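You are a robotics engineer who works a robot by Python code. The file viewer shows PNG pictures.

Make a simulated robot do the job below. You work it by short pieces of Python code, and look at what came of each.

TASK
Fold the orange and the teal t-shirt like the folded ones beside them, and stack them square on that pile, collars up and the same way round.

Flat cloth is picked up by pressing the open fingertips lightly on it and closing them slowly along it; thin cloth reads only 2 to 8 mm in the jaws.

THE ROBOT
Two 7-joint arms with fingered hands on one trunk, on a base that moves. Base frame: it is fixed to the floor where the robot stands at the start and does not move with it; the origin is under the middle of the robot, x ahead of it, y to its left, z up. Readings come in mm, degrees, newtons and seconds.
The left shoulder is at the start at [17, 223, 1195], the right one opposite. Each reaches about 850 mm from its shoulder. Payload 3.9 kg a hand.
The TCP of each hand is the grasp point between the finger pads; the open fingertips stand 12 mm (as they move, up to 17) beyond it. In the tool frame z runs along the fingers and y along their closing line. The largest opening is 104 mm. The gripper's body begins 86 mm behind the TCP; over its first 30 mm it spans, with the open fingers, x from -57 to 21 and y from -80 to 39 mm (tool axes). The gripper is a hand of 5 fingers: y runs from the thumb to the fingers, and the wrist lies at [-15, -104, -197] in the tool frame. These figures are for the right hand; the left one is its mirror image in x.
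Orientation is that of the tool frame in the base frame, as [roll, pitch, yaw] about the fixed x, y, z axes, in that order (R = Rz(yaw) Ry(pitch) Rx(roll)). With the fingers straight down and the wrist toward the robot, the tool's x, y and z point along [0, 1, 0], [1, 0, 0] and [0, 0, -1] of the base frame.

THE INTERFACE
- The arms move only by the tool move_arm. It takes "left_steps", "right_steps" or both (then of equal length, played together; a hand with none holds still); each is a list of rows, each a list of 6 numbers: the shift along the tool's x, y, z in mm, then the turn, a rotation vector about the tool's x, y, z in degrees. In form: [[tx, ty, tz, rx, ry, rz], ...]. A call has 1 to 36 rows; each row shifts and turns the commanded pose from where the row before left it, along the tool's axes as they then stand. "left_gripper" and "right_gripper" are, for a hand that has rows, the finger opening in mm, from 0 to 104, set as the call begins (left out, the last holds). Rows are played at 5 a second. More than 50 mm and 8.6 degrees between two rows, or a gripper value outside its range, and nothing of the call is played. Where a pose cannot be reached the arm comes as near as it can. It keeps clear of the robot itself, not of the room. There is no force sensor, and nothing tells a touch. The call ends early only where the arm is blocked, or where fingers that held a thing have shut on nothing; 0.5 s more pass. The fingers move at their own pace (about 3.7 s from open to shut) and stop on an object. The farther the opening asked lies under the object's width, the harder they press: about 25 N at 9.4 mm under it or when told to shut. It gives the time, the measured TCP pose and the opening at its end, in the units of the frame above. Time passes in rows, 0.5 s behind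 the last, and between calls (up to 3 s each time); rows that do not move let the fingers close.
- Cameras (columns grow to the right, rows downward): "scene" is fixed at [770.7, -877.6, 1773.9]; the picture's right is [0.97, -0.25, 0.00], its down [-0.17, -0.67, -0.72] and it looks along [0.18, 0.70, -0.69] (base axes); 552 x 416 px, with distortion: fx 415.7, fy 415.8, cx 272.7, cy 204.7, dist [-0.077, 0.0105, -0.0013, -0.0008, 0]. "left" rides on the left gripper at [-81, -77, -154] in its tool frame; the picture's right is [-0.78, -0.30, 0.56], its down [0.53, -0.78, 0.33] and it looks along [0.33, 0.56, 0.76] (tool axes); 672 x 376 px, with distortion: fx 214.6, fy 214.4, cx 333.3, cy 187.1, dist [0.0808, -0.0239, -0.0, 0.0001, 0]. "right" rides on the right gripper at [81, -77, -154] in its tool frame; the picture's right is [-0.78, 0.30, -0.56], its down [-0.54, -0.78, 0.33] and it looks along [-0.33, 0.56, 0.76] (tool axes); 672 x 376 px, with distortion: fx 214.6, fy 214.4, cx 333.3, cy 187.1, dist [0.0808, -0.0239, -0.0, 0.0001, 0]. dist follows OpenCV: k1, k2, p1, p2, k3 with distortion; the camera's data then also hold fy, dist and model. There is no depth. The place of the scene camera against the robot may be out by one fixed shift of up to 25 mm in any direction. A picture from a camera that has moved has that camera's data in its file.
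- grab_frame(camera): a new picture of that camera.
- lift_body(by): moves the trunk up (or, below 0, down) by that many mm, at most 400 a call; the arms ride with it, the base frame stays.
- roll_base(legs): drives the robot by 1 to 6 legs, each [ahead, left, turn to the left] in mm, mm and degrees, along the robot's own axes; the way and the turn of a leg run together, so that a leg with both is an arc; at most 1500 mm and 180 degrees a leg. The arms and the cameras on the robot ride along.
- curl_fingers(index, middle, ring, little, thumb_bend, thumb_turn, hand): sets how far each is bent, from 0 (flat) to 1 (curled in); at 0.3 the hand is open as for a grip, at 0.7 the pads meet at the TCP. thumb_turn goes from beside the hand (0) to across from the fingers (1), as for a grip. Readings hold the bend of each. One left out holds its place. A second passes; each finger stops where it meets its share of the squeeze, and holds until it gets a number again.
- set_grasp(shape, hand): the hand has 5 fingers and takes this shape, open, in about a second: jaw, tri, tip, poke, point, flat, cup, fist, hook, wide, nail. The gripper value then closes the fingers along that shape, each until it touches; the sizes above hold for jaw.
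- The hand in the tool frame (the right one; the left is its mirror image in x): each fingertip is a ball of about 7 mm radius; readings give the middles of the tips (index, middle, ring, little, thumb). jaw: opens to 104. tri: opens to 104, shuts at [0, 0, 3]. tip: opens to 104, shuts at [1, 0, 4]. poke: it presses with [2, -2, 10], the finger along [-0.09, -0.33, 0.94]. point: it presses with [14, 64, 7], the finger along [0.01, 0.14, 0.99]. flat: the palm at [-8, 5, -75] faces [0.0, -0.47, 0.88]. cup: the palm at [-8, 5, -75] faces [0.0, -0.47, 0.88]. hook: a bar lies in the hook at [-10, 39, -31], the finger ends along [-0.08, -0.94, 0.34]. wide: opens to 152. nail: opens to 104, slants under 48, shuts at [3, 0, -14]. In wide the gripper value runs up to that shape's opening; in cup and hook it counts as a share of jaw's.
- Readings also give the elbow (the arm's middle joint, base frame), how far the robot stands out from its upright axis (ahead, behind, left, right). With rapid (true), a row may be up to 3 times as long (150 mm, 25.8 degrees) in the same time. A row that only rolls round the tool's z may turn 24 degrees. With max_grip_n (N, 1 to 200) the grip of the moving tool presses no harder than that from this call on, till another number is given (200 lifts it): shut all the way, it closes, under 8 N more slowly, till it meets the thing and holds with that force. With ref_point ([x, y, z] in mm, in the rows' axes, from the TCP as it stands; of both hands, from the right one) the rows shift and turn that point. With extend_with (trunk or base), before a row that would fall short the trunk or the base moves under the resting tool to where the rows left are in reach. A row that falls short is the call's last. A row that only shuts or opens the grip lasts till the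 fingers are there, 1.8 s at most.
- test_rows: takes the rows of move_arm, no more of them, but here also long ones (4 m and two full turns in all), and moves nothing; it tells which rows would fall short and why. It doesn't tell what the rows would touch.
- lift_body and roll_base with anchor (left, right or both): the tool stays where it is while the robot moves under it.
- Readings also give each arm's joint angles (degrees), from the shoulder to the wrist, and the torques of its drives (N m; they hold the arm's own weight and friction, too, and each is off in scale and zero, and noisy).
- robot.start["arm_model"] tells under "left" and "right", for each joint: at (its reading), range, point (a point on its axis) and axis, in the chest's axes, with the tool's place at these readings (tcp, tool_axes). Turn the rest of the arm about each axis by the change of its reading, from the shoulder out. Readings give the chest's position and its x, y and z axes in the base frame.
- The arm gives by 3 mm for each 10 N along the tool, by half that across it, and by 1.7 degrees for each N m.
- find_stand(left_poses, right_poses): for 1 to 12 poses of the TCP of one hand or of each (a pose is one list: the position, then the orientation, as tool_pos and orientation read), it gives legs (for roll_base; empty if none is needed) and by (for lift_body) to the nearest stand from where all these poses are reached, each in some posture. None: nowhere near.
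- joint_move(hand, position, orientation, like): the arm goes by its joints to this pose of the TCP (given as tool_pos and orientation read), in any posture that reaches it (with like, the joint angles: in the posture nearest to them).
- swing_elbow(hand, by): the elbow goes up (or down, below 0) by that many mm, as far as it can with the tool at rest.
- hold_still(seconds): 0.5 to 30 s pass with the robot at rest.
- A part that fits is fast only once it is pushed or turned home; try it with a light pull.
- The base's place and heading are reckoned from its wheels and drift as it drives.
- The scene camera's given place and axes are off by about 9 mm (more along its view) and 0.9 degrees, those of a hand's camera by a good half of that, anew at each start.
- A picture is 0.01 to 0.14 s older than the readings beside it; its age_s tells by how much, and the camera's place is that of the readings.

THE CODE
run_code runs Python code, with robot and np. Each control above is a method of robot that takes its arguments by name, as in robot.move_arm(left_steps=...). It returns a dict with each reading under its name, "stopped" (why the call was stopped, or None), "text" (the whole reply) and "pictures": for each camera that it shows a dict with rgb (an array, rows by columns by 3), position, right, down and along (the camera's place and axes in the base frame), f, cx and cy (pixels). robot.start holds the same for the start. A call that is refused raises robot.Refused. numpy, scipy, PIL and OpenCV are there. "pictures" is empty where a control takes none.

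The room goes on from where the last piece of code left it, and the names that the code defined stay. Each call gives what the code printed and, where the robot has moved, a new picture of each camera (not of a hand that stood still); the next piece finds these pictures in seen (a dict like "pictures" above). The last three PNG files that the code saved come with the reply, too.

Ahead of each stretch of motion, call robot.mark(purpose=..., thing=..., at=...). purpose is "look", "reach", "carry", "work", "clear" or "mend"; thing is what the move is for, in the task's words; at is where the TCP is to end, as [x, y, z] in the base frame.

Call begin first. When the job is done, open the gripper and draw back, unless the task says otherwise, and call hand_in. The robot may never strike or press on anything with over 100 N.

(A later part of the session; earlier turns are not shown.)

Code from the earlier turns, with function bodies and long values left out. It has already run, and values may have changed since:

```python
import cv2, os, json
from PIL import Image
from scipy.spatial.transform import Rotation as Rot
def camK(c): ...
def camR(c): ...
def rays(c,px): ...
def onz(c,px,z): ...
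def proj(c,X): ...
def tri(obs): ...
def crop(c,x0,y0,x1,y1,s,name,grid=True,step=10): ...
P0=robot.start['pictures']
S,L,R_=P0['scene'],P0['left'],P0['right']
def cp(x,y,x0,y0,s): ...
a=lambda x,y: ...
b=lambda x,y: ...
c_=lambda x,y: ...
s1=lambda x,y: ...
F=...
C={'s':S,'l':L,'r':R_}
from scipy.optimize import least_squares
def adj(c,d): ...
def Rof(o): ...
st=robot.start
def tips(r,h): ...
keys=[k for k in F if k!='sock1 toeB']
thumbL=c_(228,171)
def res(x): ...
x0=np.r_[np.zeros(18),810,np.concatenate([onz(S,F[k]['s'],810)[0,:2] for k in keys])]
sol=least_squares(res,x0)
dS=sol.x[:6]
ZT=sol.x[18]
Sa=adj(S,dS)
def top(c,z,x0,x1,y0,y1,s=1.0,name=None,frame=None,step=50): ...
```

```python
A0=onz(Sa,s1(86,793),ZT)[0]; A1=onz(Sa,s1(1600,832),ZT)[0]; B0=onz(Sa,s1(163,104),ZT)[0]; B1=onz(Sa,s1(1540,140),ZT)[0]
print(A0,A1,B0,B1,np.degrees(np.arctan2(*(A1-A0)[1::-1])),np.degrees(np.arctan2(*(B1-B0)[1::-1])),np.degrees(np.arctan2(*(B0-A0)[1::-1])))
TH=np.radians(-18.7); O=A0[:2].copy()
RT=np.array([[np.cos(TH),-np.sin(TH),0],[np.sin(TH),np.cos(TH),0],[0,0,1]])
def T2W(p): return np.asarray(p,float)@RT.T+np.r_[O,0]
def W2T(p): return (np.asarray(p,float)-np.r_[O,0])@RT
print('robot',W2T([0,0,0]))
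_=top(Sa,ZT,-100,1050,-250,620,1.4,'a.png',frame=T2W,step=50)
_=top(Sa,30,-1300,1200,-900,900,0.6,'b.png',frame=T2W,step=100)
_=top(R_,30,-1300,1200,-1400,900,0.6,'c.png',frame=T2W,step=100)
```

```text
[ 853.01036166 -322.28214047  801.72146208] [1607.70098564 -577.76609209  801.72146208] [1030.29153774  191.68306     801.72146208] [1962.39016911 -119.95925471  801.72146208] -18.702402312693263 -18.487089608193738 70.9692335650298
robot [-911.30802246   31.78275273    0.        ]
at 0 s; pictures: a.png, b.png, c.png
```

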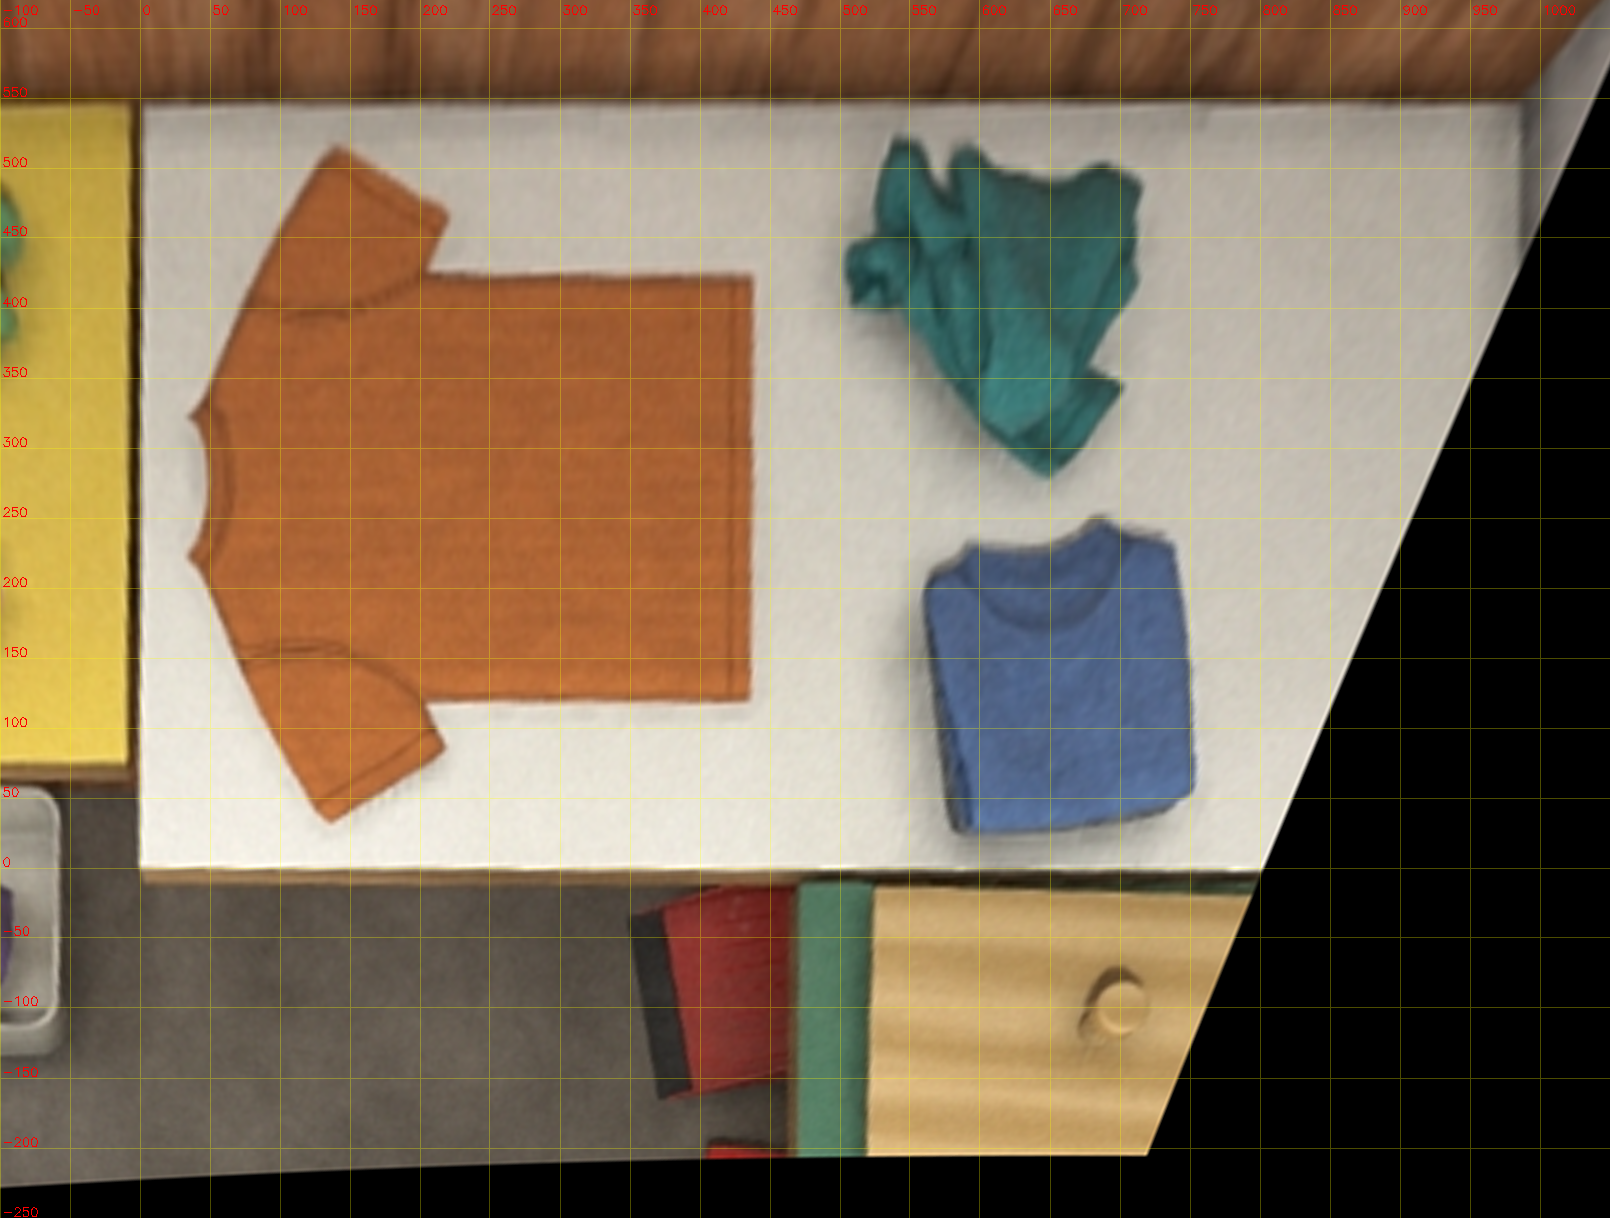

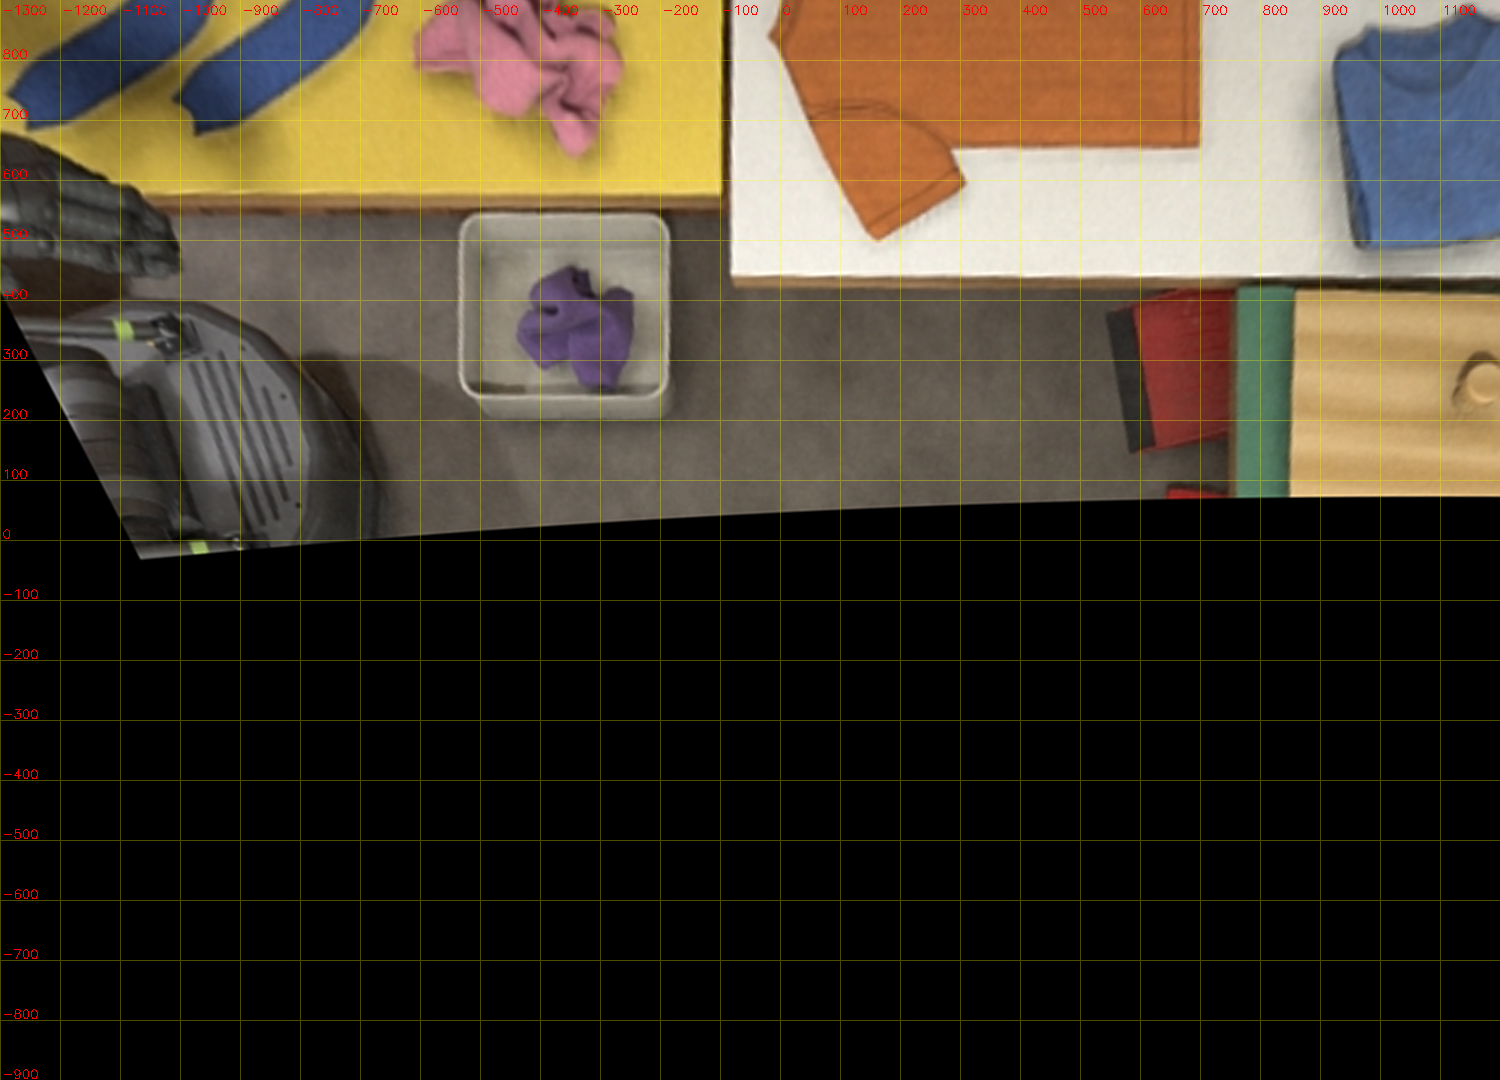

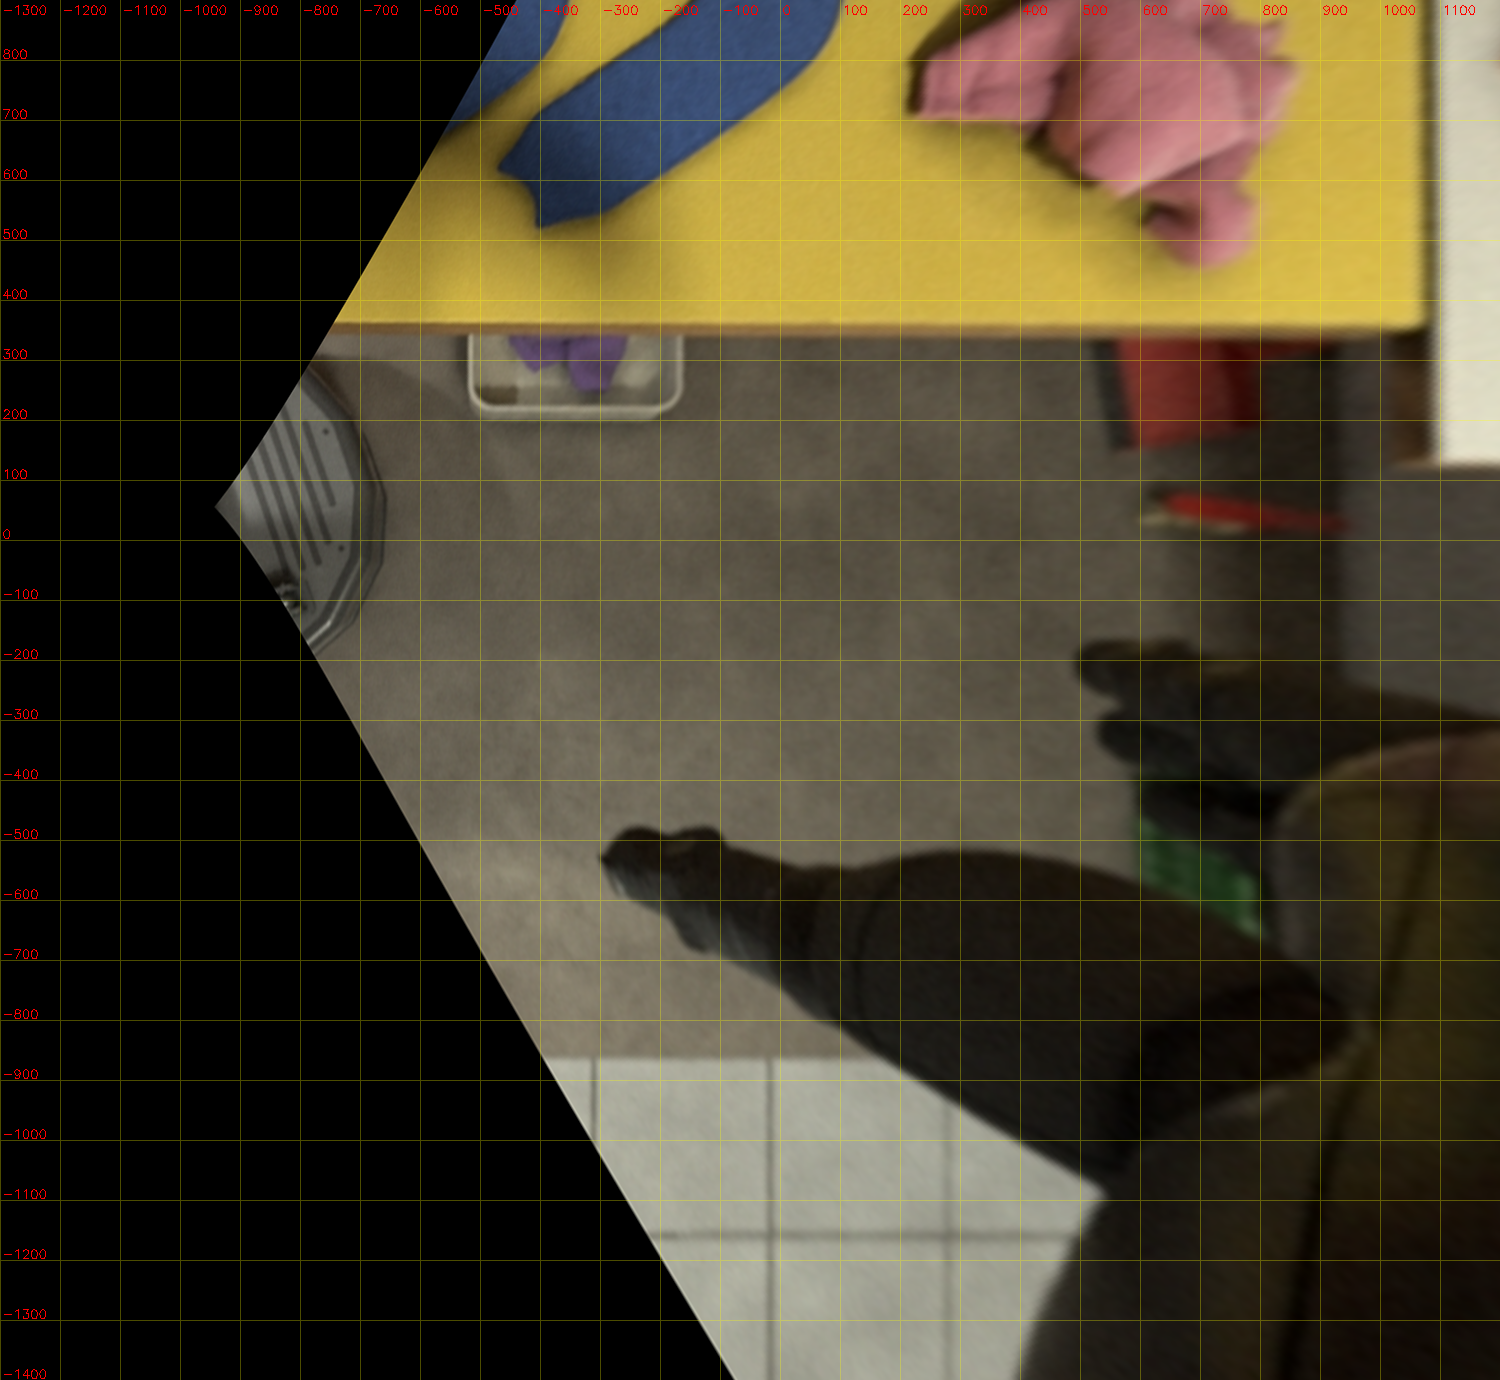

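```python
AM=robot.start['arm_model']
def fk(h,q,full=False):
    m=AM[h]; Rm=np.eye(3); t=np.zeros(3); pts=[];axs=[]
    for i in range(7):
        ax=np.array(m['axis'][i]); ax/=np.linalg.norm(ax); p=np.array(m['point'][i])
        pts.append(Rm@p+t); axs.append(Rm@ax)
        Ri=Rot.from_rotvec(ax*np.radians(q[i]-m['at'][i])).as_matrix()
        t=Rm@(p-Ri@p)+t; Rm=Rm@Ri
    pos=Rm@np.array(m['tcp'])+t; Rt=Rm@np.array(m['tool_axes']).T
    return (pos,Rt,np.array(pts),np.array(axs)) if full else (pos,Rt)
def ik(h,p,Rt,q0,w=0.02,it=150,mid=0.0):
    q=np.array(q0,float); rg=np.array(AM[h]['range']); lo=rg[:,0]+4; hi=rg[:,1]-4
    for k in range(it):
        pos,Rc,pts,axs=fk(h,q,True)
        e=np.r_[(p-pos)/300,Rot.from_matrix(Rt@Rc.T).as_rotvec()]
        if np.linalg.norm(e)<1e-3 and (mid==0 or k>40): break
        J=np.r_[np.cross(axs,pos-pts).T/300,axs.T]
        Ji=J.T@np.linalg.inv(J@J.T+w*w*np.eye(6))
        dq=Ji@e
        if mid: 
            x=(q-rg.mean(1))/((rg[:,1]-rg[:,0])/2); dq+=(np.eye(7)-Ji@J)@(-mid*x**3)
        dq*=min(1,0.3/max(np.abs(dq).max(),1e-9))
        q=np.clip(q+np.degrees(dq),lo,hi)
    pos,Rc,pts,axs=fk(h,q,True)
    return q,np.linalg.norm(p-pos),np.degrees(Rot.from_matrix(Rt@Rc.T).magnitude()),pts[3]
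def Rdown(yaw=0,tilt=0,roll=0):
    # yaw: direction of tool y from +x ; tilt>0 fingers point forward; roll>0 fingers point left
    B=np.array([[0,1,0],[1,0,0],[0,0,-1.]]).T
    return Rot.from_euler('z',yaw,degrees=True).as_matrix()@Rot.from_euler('x',roll,degrees=True).as_matrix()@Rot.from_euler('y',-tilt,degrees=True).as_matrix()@B
def eul(Rm): return list(map(float,Rot.from_matrix(Rm).as_euler('xyz',degrees=True)))
CH=np.array(st['chest position']); CA=np.array(st['chest axes']).T
for h,ys in(('left',[0,100,200]),('right',[-100,-200,-300])):
  for y in ys:
    for x in [260,300,350,450,550,650,700,730]:
        q0=[40,40,-40,100,40,-30,30] if h=='left' else [40,40,40,100,-40,-30,-30]
        q,e1,e2,el=ik(h,CA.T@(np.array([x,y,815])-CH),CA.T@Rdown(),q0,mid=0.2)
        print(h,x,y,np.round(q),round(e1),round(e2),np.round(CA@el+CH))
for z in (815,700,600,500):
  for x in (700,800,900):
    print(x,z,{k:v for k,v in robot.find_stand(left_poses=[[x,200,z,180,0,90],[x-380,200,z,180,0,90]]).items() if k not in('pictures','text')})
```

```text
left 260 0 [ -8.   1. -52. 129. -34. -94.  39.] 0 0 [-24. 213. 870.]
left 300 0 [  1.   3. -51. 125. -26. -96.  42.] 0 0 [ 30. 223. 867.]
left 350 0 [ 14.   7. -52. 118. -15. -97.  49.] 0 0 [101. 245. 878.]
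left 450 0 [ 36.  12. -58. 102.   4. -90.  59.] 0 0 [208. 273. 933.]
left 550 0 [ 49.   9. -61.  80.  14. -77.  58.] 0 0 [266. 258. 984.]
left 650 0 [ 61.  -2. -61.  46.  22. -60.  48.] 0 0 [ 305.  197. 1039.]
left 700 0 [ 72. -17. -64.   6.  36. -42.  34.] 11 0 [ 312.  113. 1101.]
left 730 0 [ 72. -16. -77.   6.  47. -40.  35.] 41 1 [ 312.  116. 1097.]
left 260 100 [-11.  18. -41. 140. -20. -91.  40.] 1 0 [-35. 313. 884.]
left 300 100 [  3.  24. -45. 135. -10. -94.  48.] 0 0 [ 38. 344. 891.]
left 350 100 [ 15.  27. -48. 128.  -1. -93.  53.] 0 0 [ 99. 358. 907.]
left 450 100 [ 33.  28. -53. 111.  12. -85.  56.] 0 0 [182. 362. 948.]
left 550 100 [ 46.  23. -56.  89.  19. -74.  52.] 0 0 [240. 335. 982.]
left 650 100 [ 57.  13. -57.  59.  26. -61.  42.] 0 0 [ 291.  279. 1022.]
left 700 100 [ 65.   3. -54.  33.  30. -51.  31.] 0 0 [ 316.  222. 1058.]
left 730 100 [ 73.  -7. -68.   6.  51. -39.  21.] 16 1 [ 326.  163. 1099.]
left 260 200 [ -1.  57. -46. 140.  -1. -80.  68.] 37 5 [  22.  488. 1002.]
left 300 200 [  4.  52. -43. 140.   6. -80.  62.] 0 0 [ 41. 475. 986.]
left 350 200 [ 14.  50. -44. 132.  12. -79.  60.] 0 0 [ 78. 466. 983.]
left 450 200 [ 30.  44. -48. 114.  21. -74.  53.] 0 0 [145. 441. 985.]
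left 550 200 [ 43.  36. -51.  92.  27. -68.  45.] 0 0 [208. 402. 996.]
left 650 200 [ 55.  24. -53.  63.  33. -58.  33.] 0 0 [ 270.  341. 1022.]
left 700 200 [ 62.  14. -52.  40.  36. -50.  22.] 0 0 [ 304.  289. 1049.]
left 730 200 [ 74.   0. -46.   6.  43. -37.   3.] 25 3 [ 334.  210. 1108.]
right 260 -100 [-11.  18. -41. 140. -20. -91.  39.] 1 0 [ -35. -312.  884.]
right 300 -100 [ -7.  13. -35. 135. -16. -91.  33.] 0 0 [ -14. -286.  874.]
right 350 -100 [  2.  14. -33. 128. -10. -91.  34.] 0 0 [  39. -289.  874.]
right 450 -100 [ 19.  15. -34. 111.   1. -87.  37.] 0 0 [ 132. -296.  896.]
right 550 -100 [ 34.  13. -36.  89.   8. -78.  36.] 0 0 [ 206. -283.  933.]
right 650 -100 [ 49.   5. -34.  58.  11. -65.  29.] 0 0 [ 270. -239.  986.]
right 700 -100 [ 59.  -4. -22.  33.   5. -54.  19.] 0 0 [ 303. -191. 1037.]
right 730 -100 [ 64.  -6. -18.  23.   3. -49.  18.] 18 1 [ 314. -181. 1061.]
right 260 -200 [ -5.  54. -41. 140.  -1. -80.  64.] 37 5 [   9. -481.  992.]
right 300 -200 [-15.  26. -16. 140.   2. -82.  29.] 0 0 [ -47. -360.  904.]
right 350 -200 [ -4.  26. -17. 132.   6. -84.  29.] 0 0 [   6. -360.  897.]
right 450 -200 [ 13.  24. -21. 114.  11. -82.  28.] 0 0 [  97. -351.  904.]
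right 550 -200 [ 29.  19. -23.  92.  14. -76.  23.] 0 0 [ 176. -322.  925.]
right 650 -200 [ 44.  10. -20.  63.  13. -65.  14.] 0 0 [ 252. -276.  971.]
right 700 -200 [ 55.   3. -12.  39.   8. -56.   6.] 0 0 [ 293. -237. 1018.]
right 730 -200 [ 72.   0. -15.   7.  13. -40.   3.] 4 0 [ 332. -218. 1102.]
right 260 -300 [-36.  37.  10. 140.  20. -66.  25.] 11 1 [-126. -421.  976.]
right 300 -300 [-24.  27.  10. 137.  22. -74.  14.] 0 0 [ -88. -376.  925.]
right 350 -300 [-13.  31.   4. 129.  22. -76.  17.] 0 0 [ -32. -392.  918.]
right 450 -300 [  8.  30.  -5. 112.  23. -77.  15.] 0 0 [  67. -383.  913.]
right 550 -300 [ 25.  23.  -9.  90.  21. -73.   8.] 0 0 [ 157. -349.  926.]
right 650 -300 [ 44.  14.  -5.  60.  16. -64.  -2.] 0 0 [ 246. -298.  972.]
right 700 -300 [ 57.   8.   5.  35.   7. -54. -11.] 0 0 [ 297. -268. 1029.]
right 730 -300 [ 72.   8.   4.   6.   7. -40. -13.] 10 0 [ 329. -270. 1105.]
700 815 {'stopped': None, 'legs': [[150.0, -150.0, 0.0]], 'by': 0.0}
800 815 {'stopped': None, 'legs': [[225.0, -150.0, 0.0]], 'by': 0.0}
900 815 {'stopped': None, 'legs': [[300.0, -225.0, 0.0]], 'by': -100.0}
700 700 {'stopped': None, 'legs': [[150.0, 0.0, 0.0], [0.0, 0.0, -15.0]], 'by': 0.0}
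800 700 {'stopped': None, 'legs': [[150.0, 150.0, 0.0], [0.0, 0.0, -15.0]], 'by': -100.0}
900 700 {'stopped': None, 'legs': [[225.0, -225.0, 0.0], [0.0, 0.0, -15.0]], 'by': -200.0}
700 600 {'stopped': None, 'legs': [[150.0, 0.0, 0.0]], 'by': -100.0}
800 600 {'stopped': None, 'legs': [[150.0, 0.0, 0.0], [0.0, 0.0, -30.0]], 'by': -100.0}
900 600 {'stopped': None, 'legs': [[225.0, -225.0, 0.0], [0.0, 0.0, -15.0]], 'by': -300.0}
700 500 {'stopped': None, 'legs': [[75.0, 0.0, 0.0]], 'by': -200.0}
800 500 {'stopped': None, 'legs': [[75.0, 75.0, 0.0], [0.0, 0.0, -30.0]], 'by': -200.0}
900 500 {'stopped': None, 'legs': [[225.0, -225.0, 0.0], [0.0, 0.0, -15.0]], 'by': -300.0}
at 0 s; pictures: scene
```

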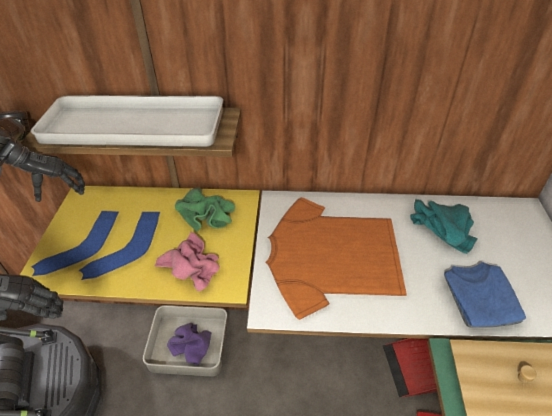

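```python
def grab(cam,n=1):
    ims=[]
    for i in range(n):
        r=robot.grab_frame(camera=cam); c=r['pictures'][cam]; ims.append(c['rgb'].astype('f4'))
    c=dict(c); c['rgb']=np.clip(np.mean(ims,0)+.5,0,255).astype('u1'); return c
Sref=grab('scene',12); Rref=grab('right',8); Lref=grab('left',8)
def enh(im,g=0.7): return (255*(im/255.)**g).astype('u1')
c=dict(Sref); c['rgb']=enh(Sref['rgb'])
crop(c,395,185,545,340,9,'a.png')
c=dict(Rref); c['rgb']=enh(Rref['rgb'])
crop(c,360,0,460,90,12,'b.png')
r=robot.test_rows(left_steps=[[100,226,198,0,0,0],[0,30,0,0,0,0],[0,20,0,0,0,0],[0,20,0,0,0,0]]); print(r['text'])
r=robot.test_rows(left_steps=[[50,0,198,0,0,0],[0,-60,0,0,0,0],[0,-30,0,0,0,0],[0,-30,0,0,0,0],[0,-30,0,0,0,0]]); print(r['text'])
r=robot.test_rows(right_steps=[[82,255,205,0,0,0],[0,30,0,0,0,0],[0,20,0,0,0,0],[0,20,0,0,0,0]]); print(r['text'])
```

```text
every row is in reach
left fingertips at the last pose, as now bent (base frame): [[777.0, 197.0, 813.0], [778.0, 214.0, 812.0], [779.0, 231.0, 816.0], [776.0, 246.0, 835.0], [660.0, 203.0, 814.0]]
every row is in reach
left fingertips at the last pose, as now bent (base frame): [[331.0, 147.0, 814.0], [332.0, 164.0, 813.0], [333.0, 181.0, 817.0], [330.0, 196.0, 836.0], [214.0, 153.0, 815.0]]
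right hand would fall short: row 1, 2, 3, 4 (row 1: joint 1, 2 at its end (1 is at the shoulder); short by 119.0 mm and 0.0 degrees; another posture of the arm reaches the last pose; with extend_with the robot looks for a place from which the rows are in reach)
right fingertips at the last pose, as now bent (base frame): [[778.0, -193.0, 814.0], [779.0, -210.0, 813.0], [779.0, -227.0, 817.0], [777.0, -242.0, 836.0], [661.0, -199.0, 815.0]]
at 0 s; pictures: scene, a.png, b.png
```

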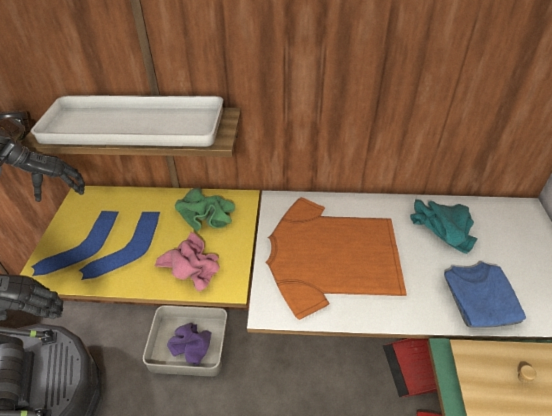

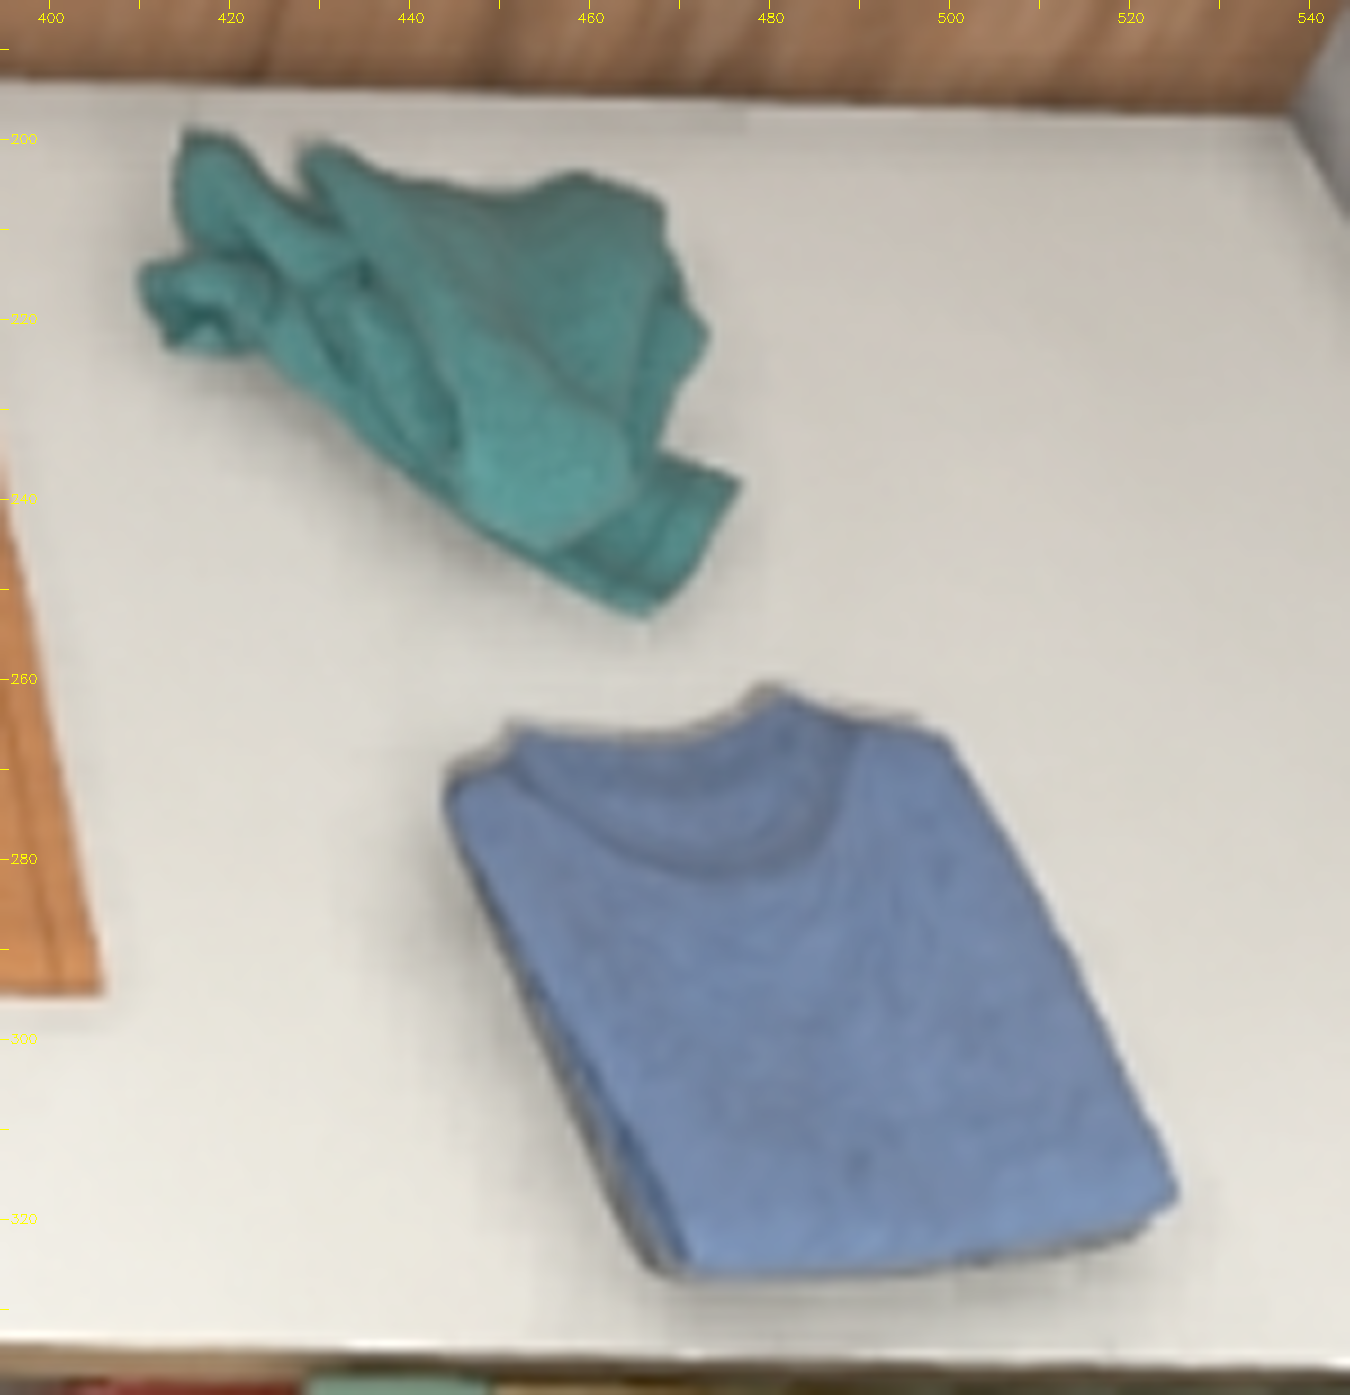

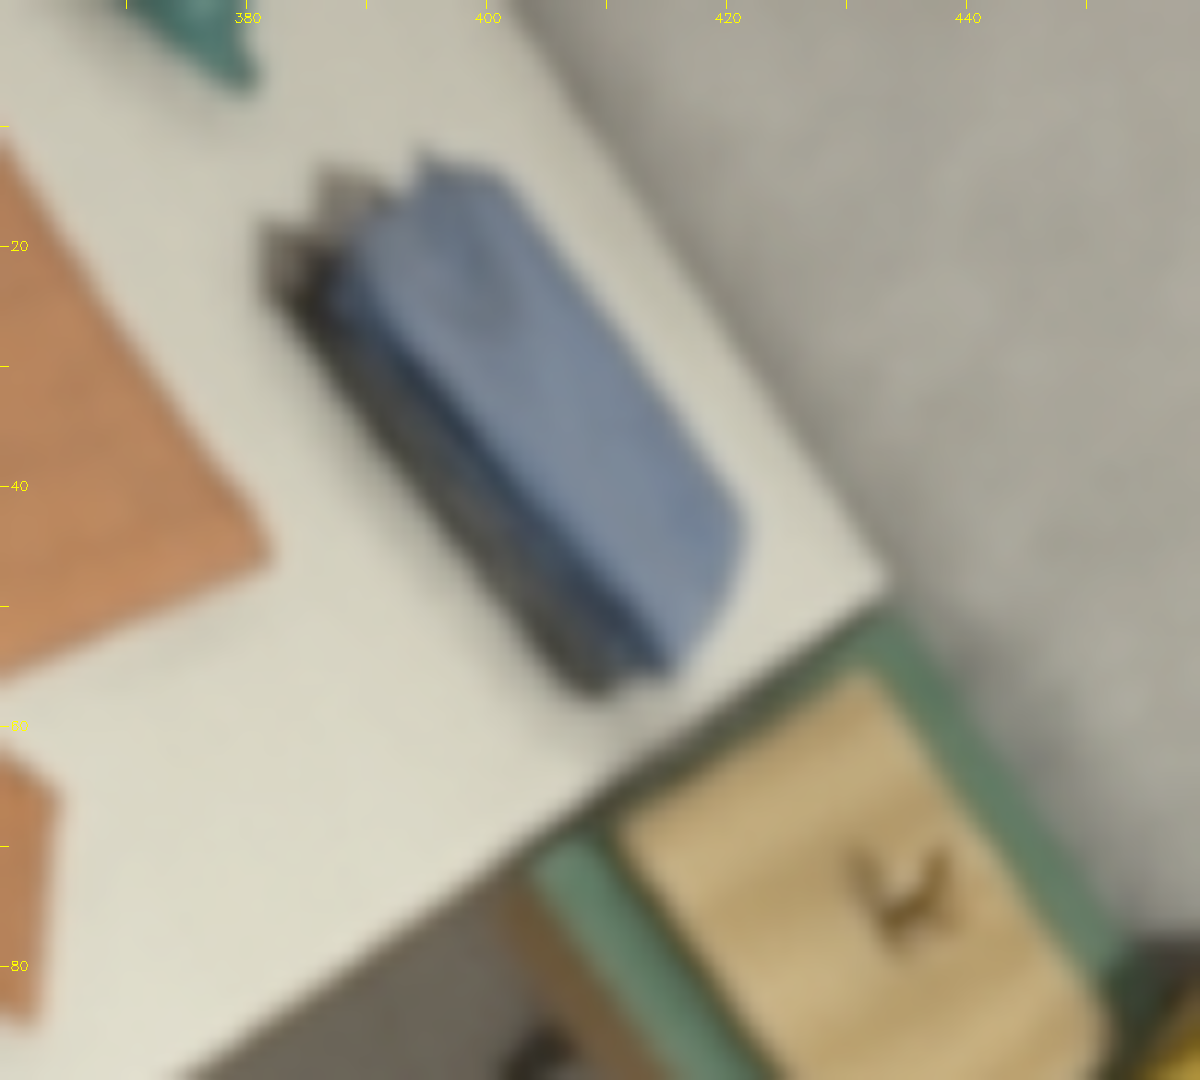

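```python
Ra=adj(Rref,sol.x[12:18]); Sa=adj(Sref,dS)
for n,ps,pr in [('near left',cp(688,1268,395,185,9),cp(675,672,360,0,12)),('near right',cp(1180,1192,395,185,9),cp(748,520,360,0,12)),('far left',cp(447,795,395,185,9),cp(350,270,360,0,12))]:
    X,e=tri([(Sa,ps),(Ra,pr)]); print(n,np.round(W2T(X)),e)
def leg(cur,tgt):
    # cur,tgt: (x,y,heading deg) in base frame -> twist
    th=np.radians(tgt[2]-cur[2]); a=np.radians(cur[2])+th/2
    d=np.array(tgt[:2])-np.array(cur[:2]); v=np.array([[np.cos(a),np.sin(a)],[-np.sin(a),np.cos(a)]])@d
    if abs(th)>1e-6: v*=(th/2)/np.sin(th/2)
    return [float(v[0]),float(v[1]),float(tgt[2]-cur[2])]
def Tb(u,v,hd): return (*T2W([u,v,0])[:2],hd+np.degrees(TH))
w=[(0.4,-1.5,0),(10,-320,0),Tb(-200,-290,18.7),Tb(230,-310,90)]
legs=[leg(w[i],w[i+1]) for i in range(3)]; print(np.round(legs),w[-1])
def show(r,keys=('stopped','time_s','left_tool_pos','left_orientation','left_gripper_width','right_tool_pos','right_orientation','right_gripper_width','left_elbow','right_elbow','left_joint angles','right_joint angles','robot x, y, heading','chest position')):
    for k in keys:
        if k in r: print(k,r[k])
robot.mark(purpose='reach',thing='orange t-shirt',at=[float(x) for x in T2W([130,110,1013])])
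r=robot.roll_base(legs=legs); last=r; print(r['text'])
```

```text
near left [576.  10. 836.] [1.5, 1.5]
near right [732.  40. 835.] [3.8, 3.8]
far left [550. 182. 829.] [1.8, 1.8]
[[  10. -318.    0.]
 [ 561. -213.    0.]
 [ 250. -385.   71.]] (np.float64(971.4786984606967), np.float64(-689.658314403936), np.float64(71.3))
time_s: 3.9
left_tool_pos: [424.1, 41.5, 1014.5]
left_orientation: [180.0, -0.1, 90.0]
left_gripper_width: 103.7
left_shape: jaw
left_bend: [0.3, 0.3, 0.3, 0.3, 0.3, 0.97]
left_fingertips: [[-6.0, 57.8, 2.2], [10.6, 58.8, 4.6], [27.8, 59.8, -0.2], [42.7, 56.6, -18.7], [0.0, -59.1, 2.1]]
left_joint angles: [67.5, 34.2, -59.9, 126.6, 44.2, -106.6, 71.6]
left_joint torques: [12.95, 0.45, 6.07, 0.76, -0.64, 0.28, -0.02]
left_elbow: [280.0, 332.0, 1091.0]
right_tool_pos: [396.3, -343.4, 1021.3]
right_orientation: [180.0, -0.1, 90.0]
right_gripper_width: 103.7
right_shape: jaw
right_bend: [0.3, 0.3, 0.3, 0.3, 0.3, 0.97]
right_fingertips: [[5.9, 58.7, 3.2], [-11.8, 58.7, 4.3], [-28.2, 58.9, 0.3], [-42.7, 57.2, -18.7], [0.0, -58.9, 3.0]]
right_joint angles: [-20.8, 124.6, 14.2, 134.0, 64.3, -43.3, 78.1]
right_joint torques: [7.91, 8.66, 4.59, -2.26, -0.52, 0.2, 0.05]
right_elbow: [110.0, -551.0, 1364.0]
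trunk travel left (down, up): [-310.0, 81.0]
robot x, y, heading: [3.5, -59.8, 0.1]
stands out: [500.0, 360.0, 470.0, 570.0]
chest position: [-21.5, -62.4, 1195.6]
chest axes: [[0.9997, 0.0004, -0.0247], [-0.0004, 1.0, 0.001], [0.0247, -0.001, 0.9997]]
stopped in leg 1: the robot was blocked (the scanner: something stands in an arm's way); the commanded pose is now the measured one
at 4 s; pictures: scene, right, left
```

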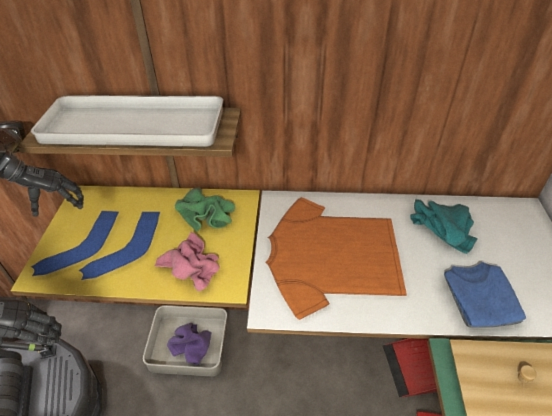

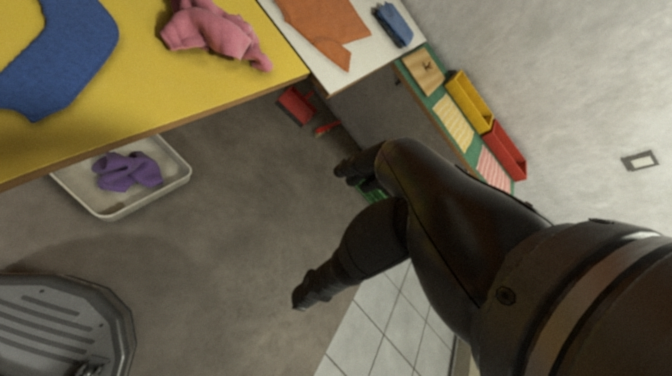

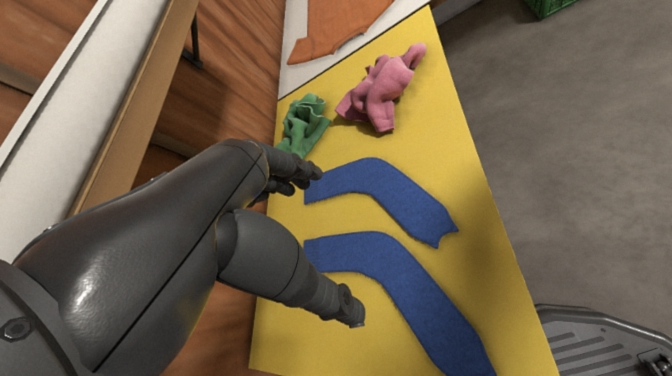

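```python
S1=grab('scene',6); L1=grab('left',4); R1=grab('right',4)
c=dict(S1); c['rgb']=enh(S1['rgb']); crop(c,0,80,260,240,6,'a.png')
c=dict(L1); c['rgb']=enh(L1['rgb']); crop(c,0,0,672,376,2,'b.png',step=20)
S1a=adj(S1,dS)
print(proj(S1a,[[280,332,1091],[320,57,1210]]))
```

```text
[[  9.80702011 135.71342387]
 [-14.46894209 153.49564002]]
at 4 s; pictures: a.png, b.png
```

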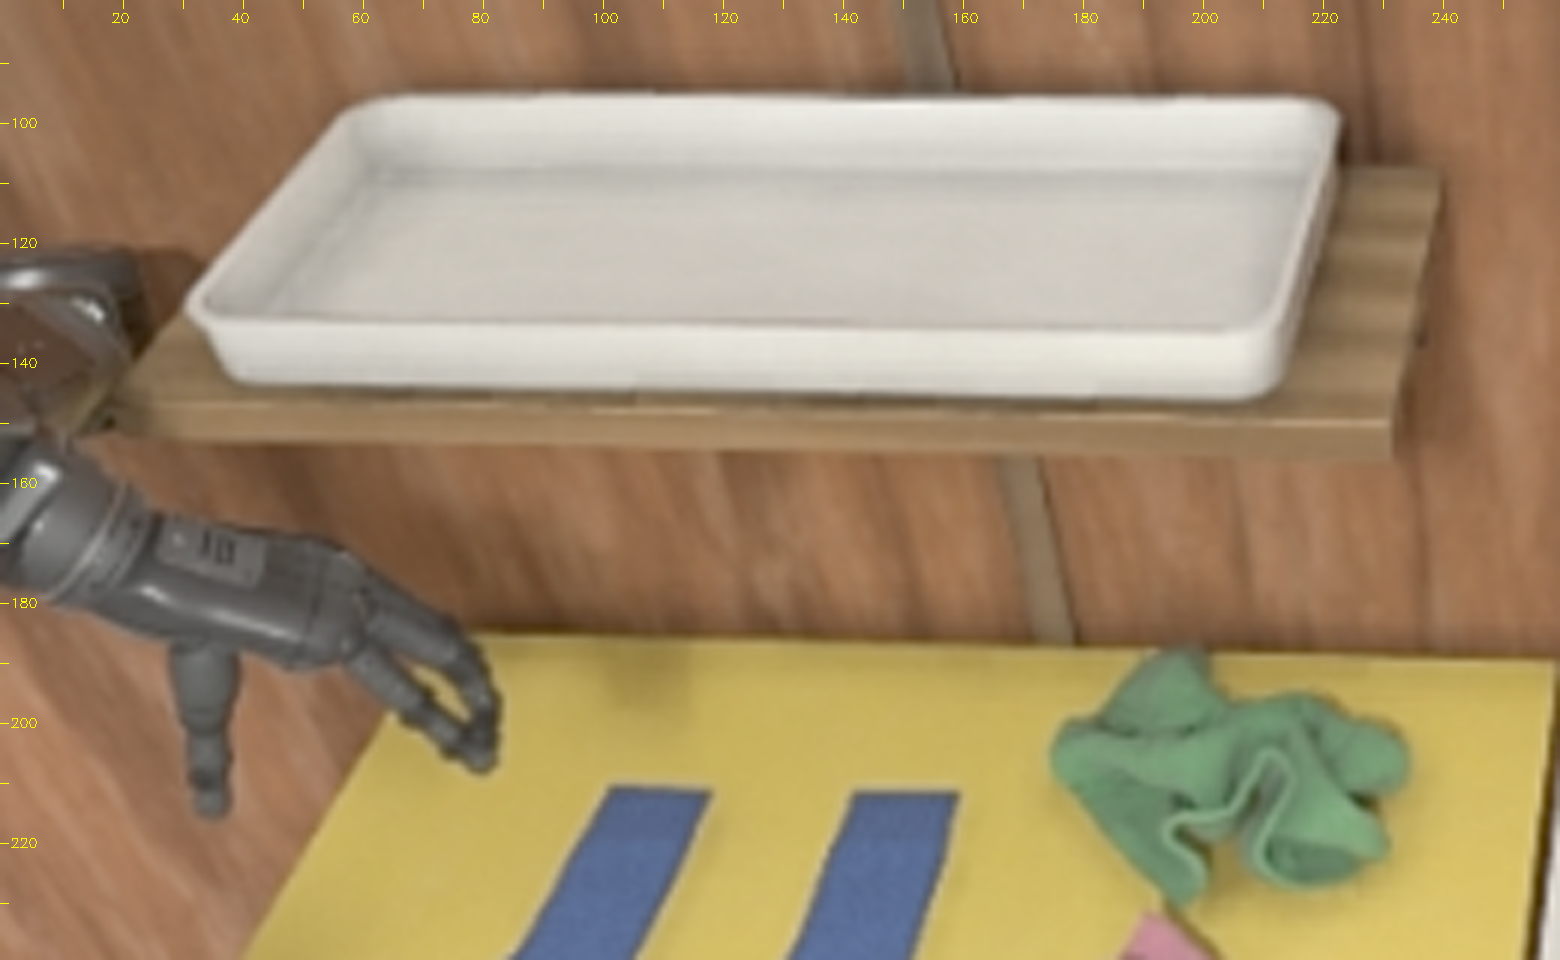

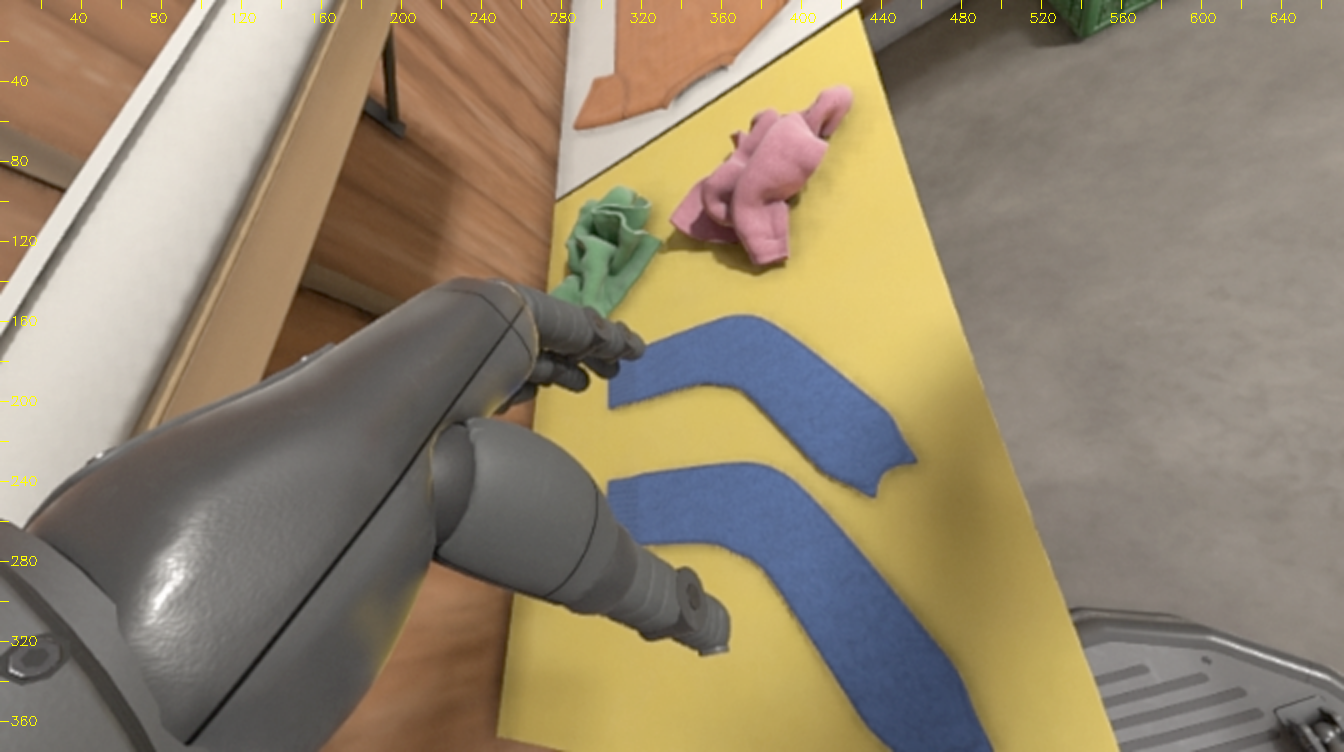

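```python
for z in (1040,1060,1080,1100,1120):
    print(z,np.round(W2T(onz(S1a,[(239.5,107.5),(231,149.5),(18.5,145.5)],z))).tolist(), np.round(onz(S1a,[(18.5,145.5)],z)))
print('elbow',W2T([280,332,1091]),'wrist',W2T([320,57,1210]),'robot',W2T([3.5,-59.8,0]))
```

```text
1040 [[-80.0, 701.0, 1040.0], [-79.0, 455.0, 1040.0], [-757.0, 456.0, 1040.0]] [[ 282.  353. 1040.]]
1060 [[-75.0, 667.0, 1060.0], [-74.0, 428.0, 1060.0], [-734.0, 429.0, 1060.0]] [[ 296.  319. 1060.]]
1080 [[-70.0, 632.0, 1080.0], [-69.0, 400.0, 1080.0], [-710.0, 401.0, 1080.0]] [[ 309.  286. 1080.]]
1100 [[-65.0, 598.0, 1100.0], [-64.0, 373.0, 1100.0], [-687.0, 374.0, 1100.0]] [[ 322.  252. 1100.]]
1120 [[-60.0, 564.0, 1120.0], [-59.0, 345.0, 1120.0], [-664.0, 346.0, 1120.0]] [[ 336.  219. 1120.]]
elbow [-752.53265756  436.02820231 1091.        ] wrist [-626.47567404  188.36989555 1210.        ] robot [-888.82012965  -23.73827641    0.        ]
at 4 s; pictures: none, as the robot has not moved
```

```python
w=[(3.5,-59.8,0.1),(-90,-305,0),Tb(-200,-295,18.7),Tb(230,-310,90)]
print(W2T([-90,-305,0]))
legs=[leg(w[i],w[i+1]) for i in range(3)]; print(np.round(legs),w[-1])
robot.mark(purpose='reach',thing='orange t-shirt',at=[float(x) for x in T2W([130,110,1013])])
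r=robot.roll_base(legs=legs); last=r; print(r['text'])
```

```text
[-898.76998533 -285.97155113    0.        ]
[[ -94. -245.   -0.]
 [ 659. -233.    0.]
 [ 255. -382.   71.]] (np.float64(971.4786984606967), np.float64(-689.658314403936), np.float64(71.3))
time_s: 12.4
left_tool_pos: [1010.8, -260.1, 1013.9]
left_orientation: [-179.9, 0.0, 159.8]
left_gripper_width: 103.7
left_shape: jaw
left_bend: [0.3, 0.3, 0.3, 0.3, 0.3, 0.97]
left_fingertips: [[-6.0, 57.8, 2.2], [10.6, 58.8, 4.6], [27.8, 59.8, -0.2], [42.7, 56.6, -18.7], [0.0, -59.1, 2.1]]
left_joint angles: [67.5, 34.3, -59.9, 126.6, 44.2, -106.6, 71.6]
left_joint torques: [14.11, 0.07, 6.2, 1.28, -0.68, 0.21, -0.03]
left_elbow: [689.0, -296.0, 1090.9]
right_tool_pos: [1362.3, -420.0, 1021.5]
right_orientation: [180.0, 0.0, 159.8]
right_gripper_width: 103.7
right_shape: jaw
right_bend: [0.3, 0.3, 0.3, 0.3, 0.3, 0.97]
right_fingertips: [[5.9, 58.7, 3.2], [-11.8, 58.7, 4.3], [-28.2, 58.9, 0.3], [-42.7, 57.2, -18.7], [0.0, -58.9, 3.0]]
right_joint angles: [-20.8, 124.7, 14.3, 134.0, 64.3, -43.4, 78.1]
right_joint torques: [7.68, 7.98, 4.21, -2.5, -0.54, 0.2, 0.04]
right_elbow: [1458.0, -762.0, 1364.0]
trunk travel left (down, up): [-310.0, 81.0]
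robot x, y, heading: [962.8, -690.4, 69.6]
stands out: [500.0, 360.0, 470.0, 570.0]
chest position: [954.0, -714.3, 1195.6]
chest axes: [[0.3464, 0.9378, -0.0255], [-0.9381, 0.3465, -0.0001], [0.0088, 0.0239, 0.9997]]
cut short: leg 3
at 12 s; pictures: scene, right, left
```

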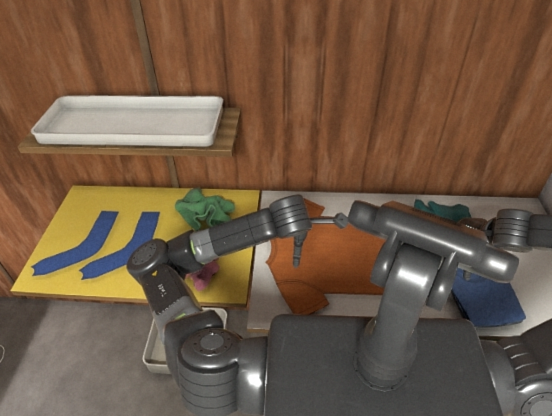

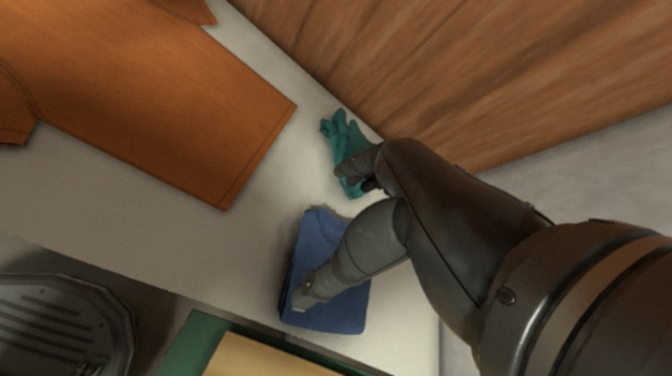

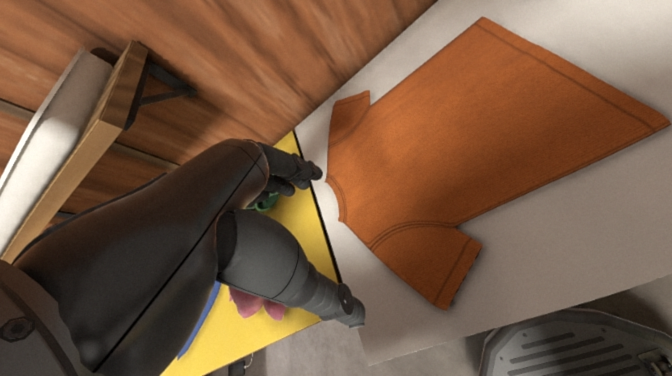

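```python
S2=grab('scene',6); L2=grab('left',6); R2=grab('right',6); st2=last
def E(c,g=0.7): c=dict(c); c['rgb']=enh(c['rgb'],g); return c
crop(E(L2),272,0,672,376,4,'a.png')
crop(E(R2),0,0,460,376,4,'b.png')
crop(E(S2),230,170,552,360,5,'c.png')
```

```text
at 12 s; pictures: a.png, b.png, c.png
```

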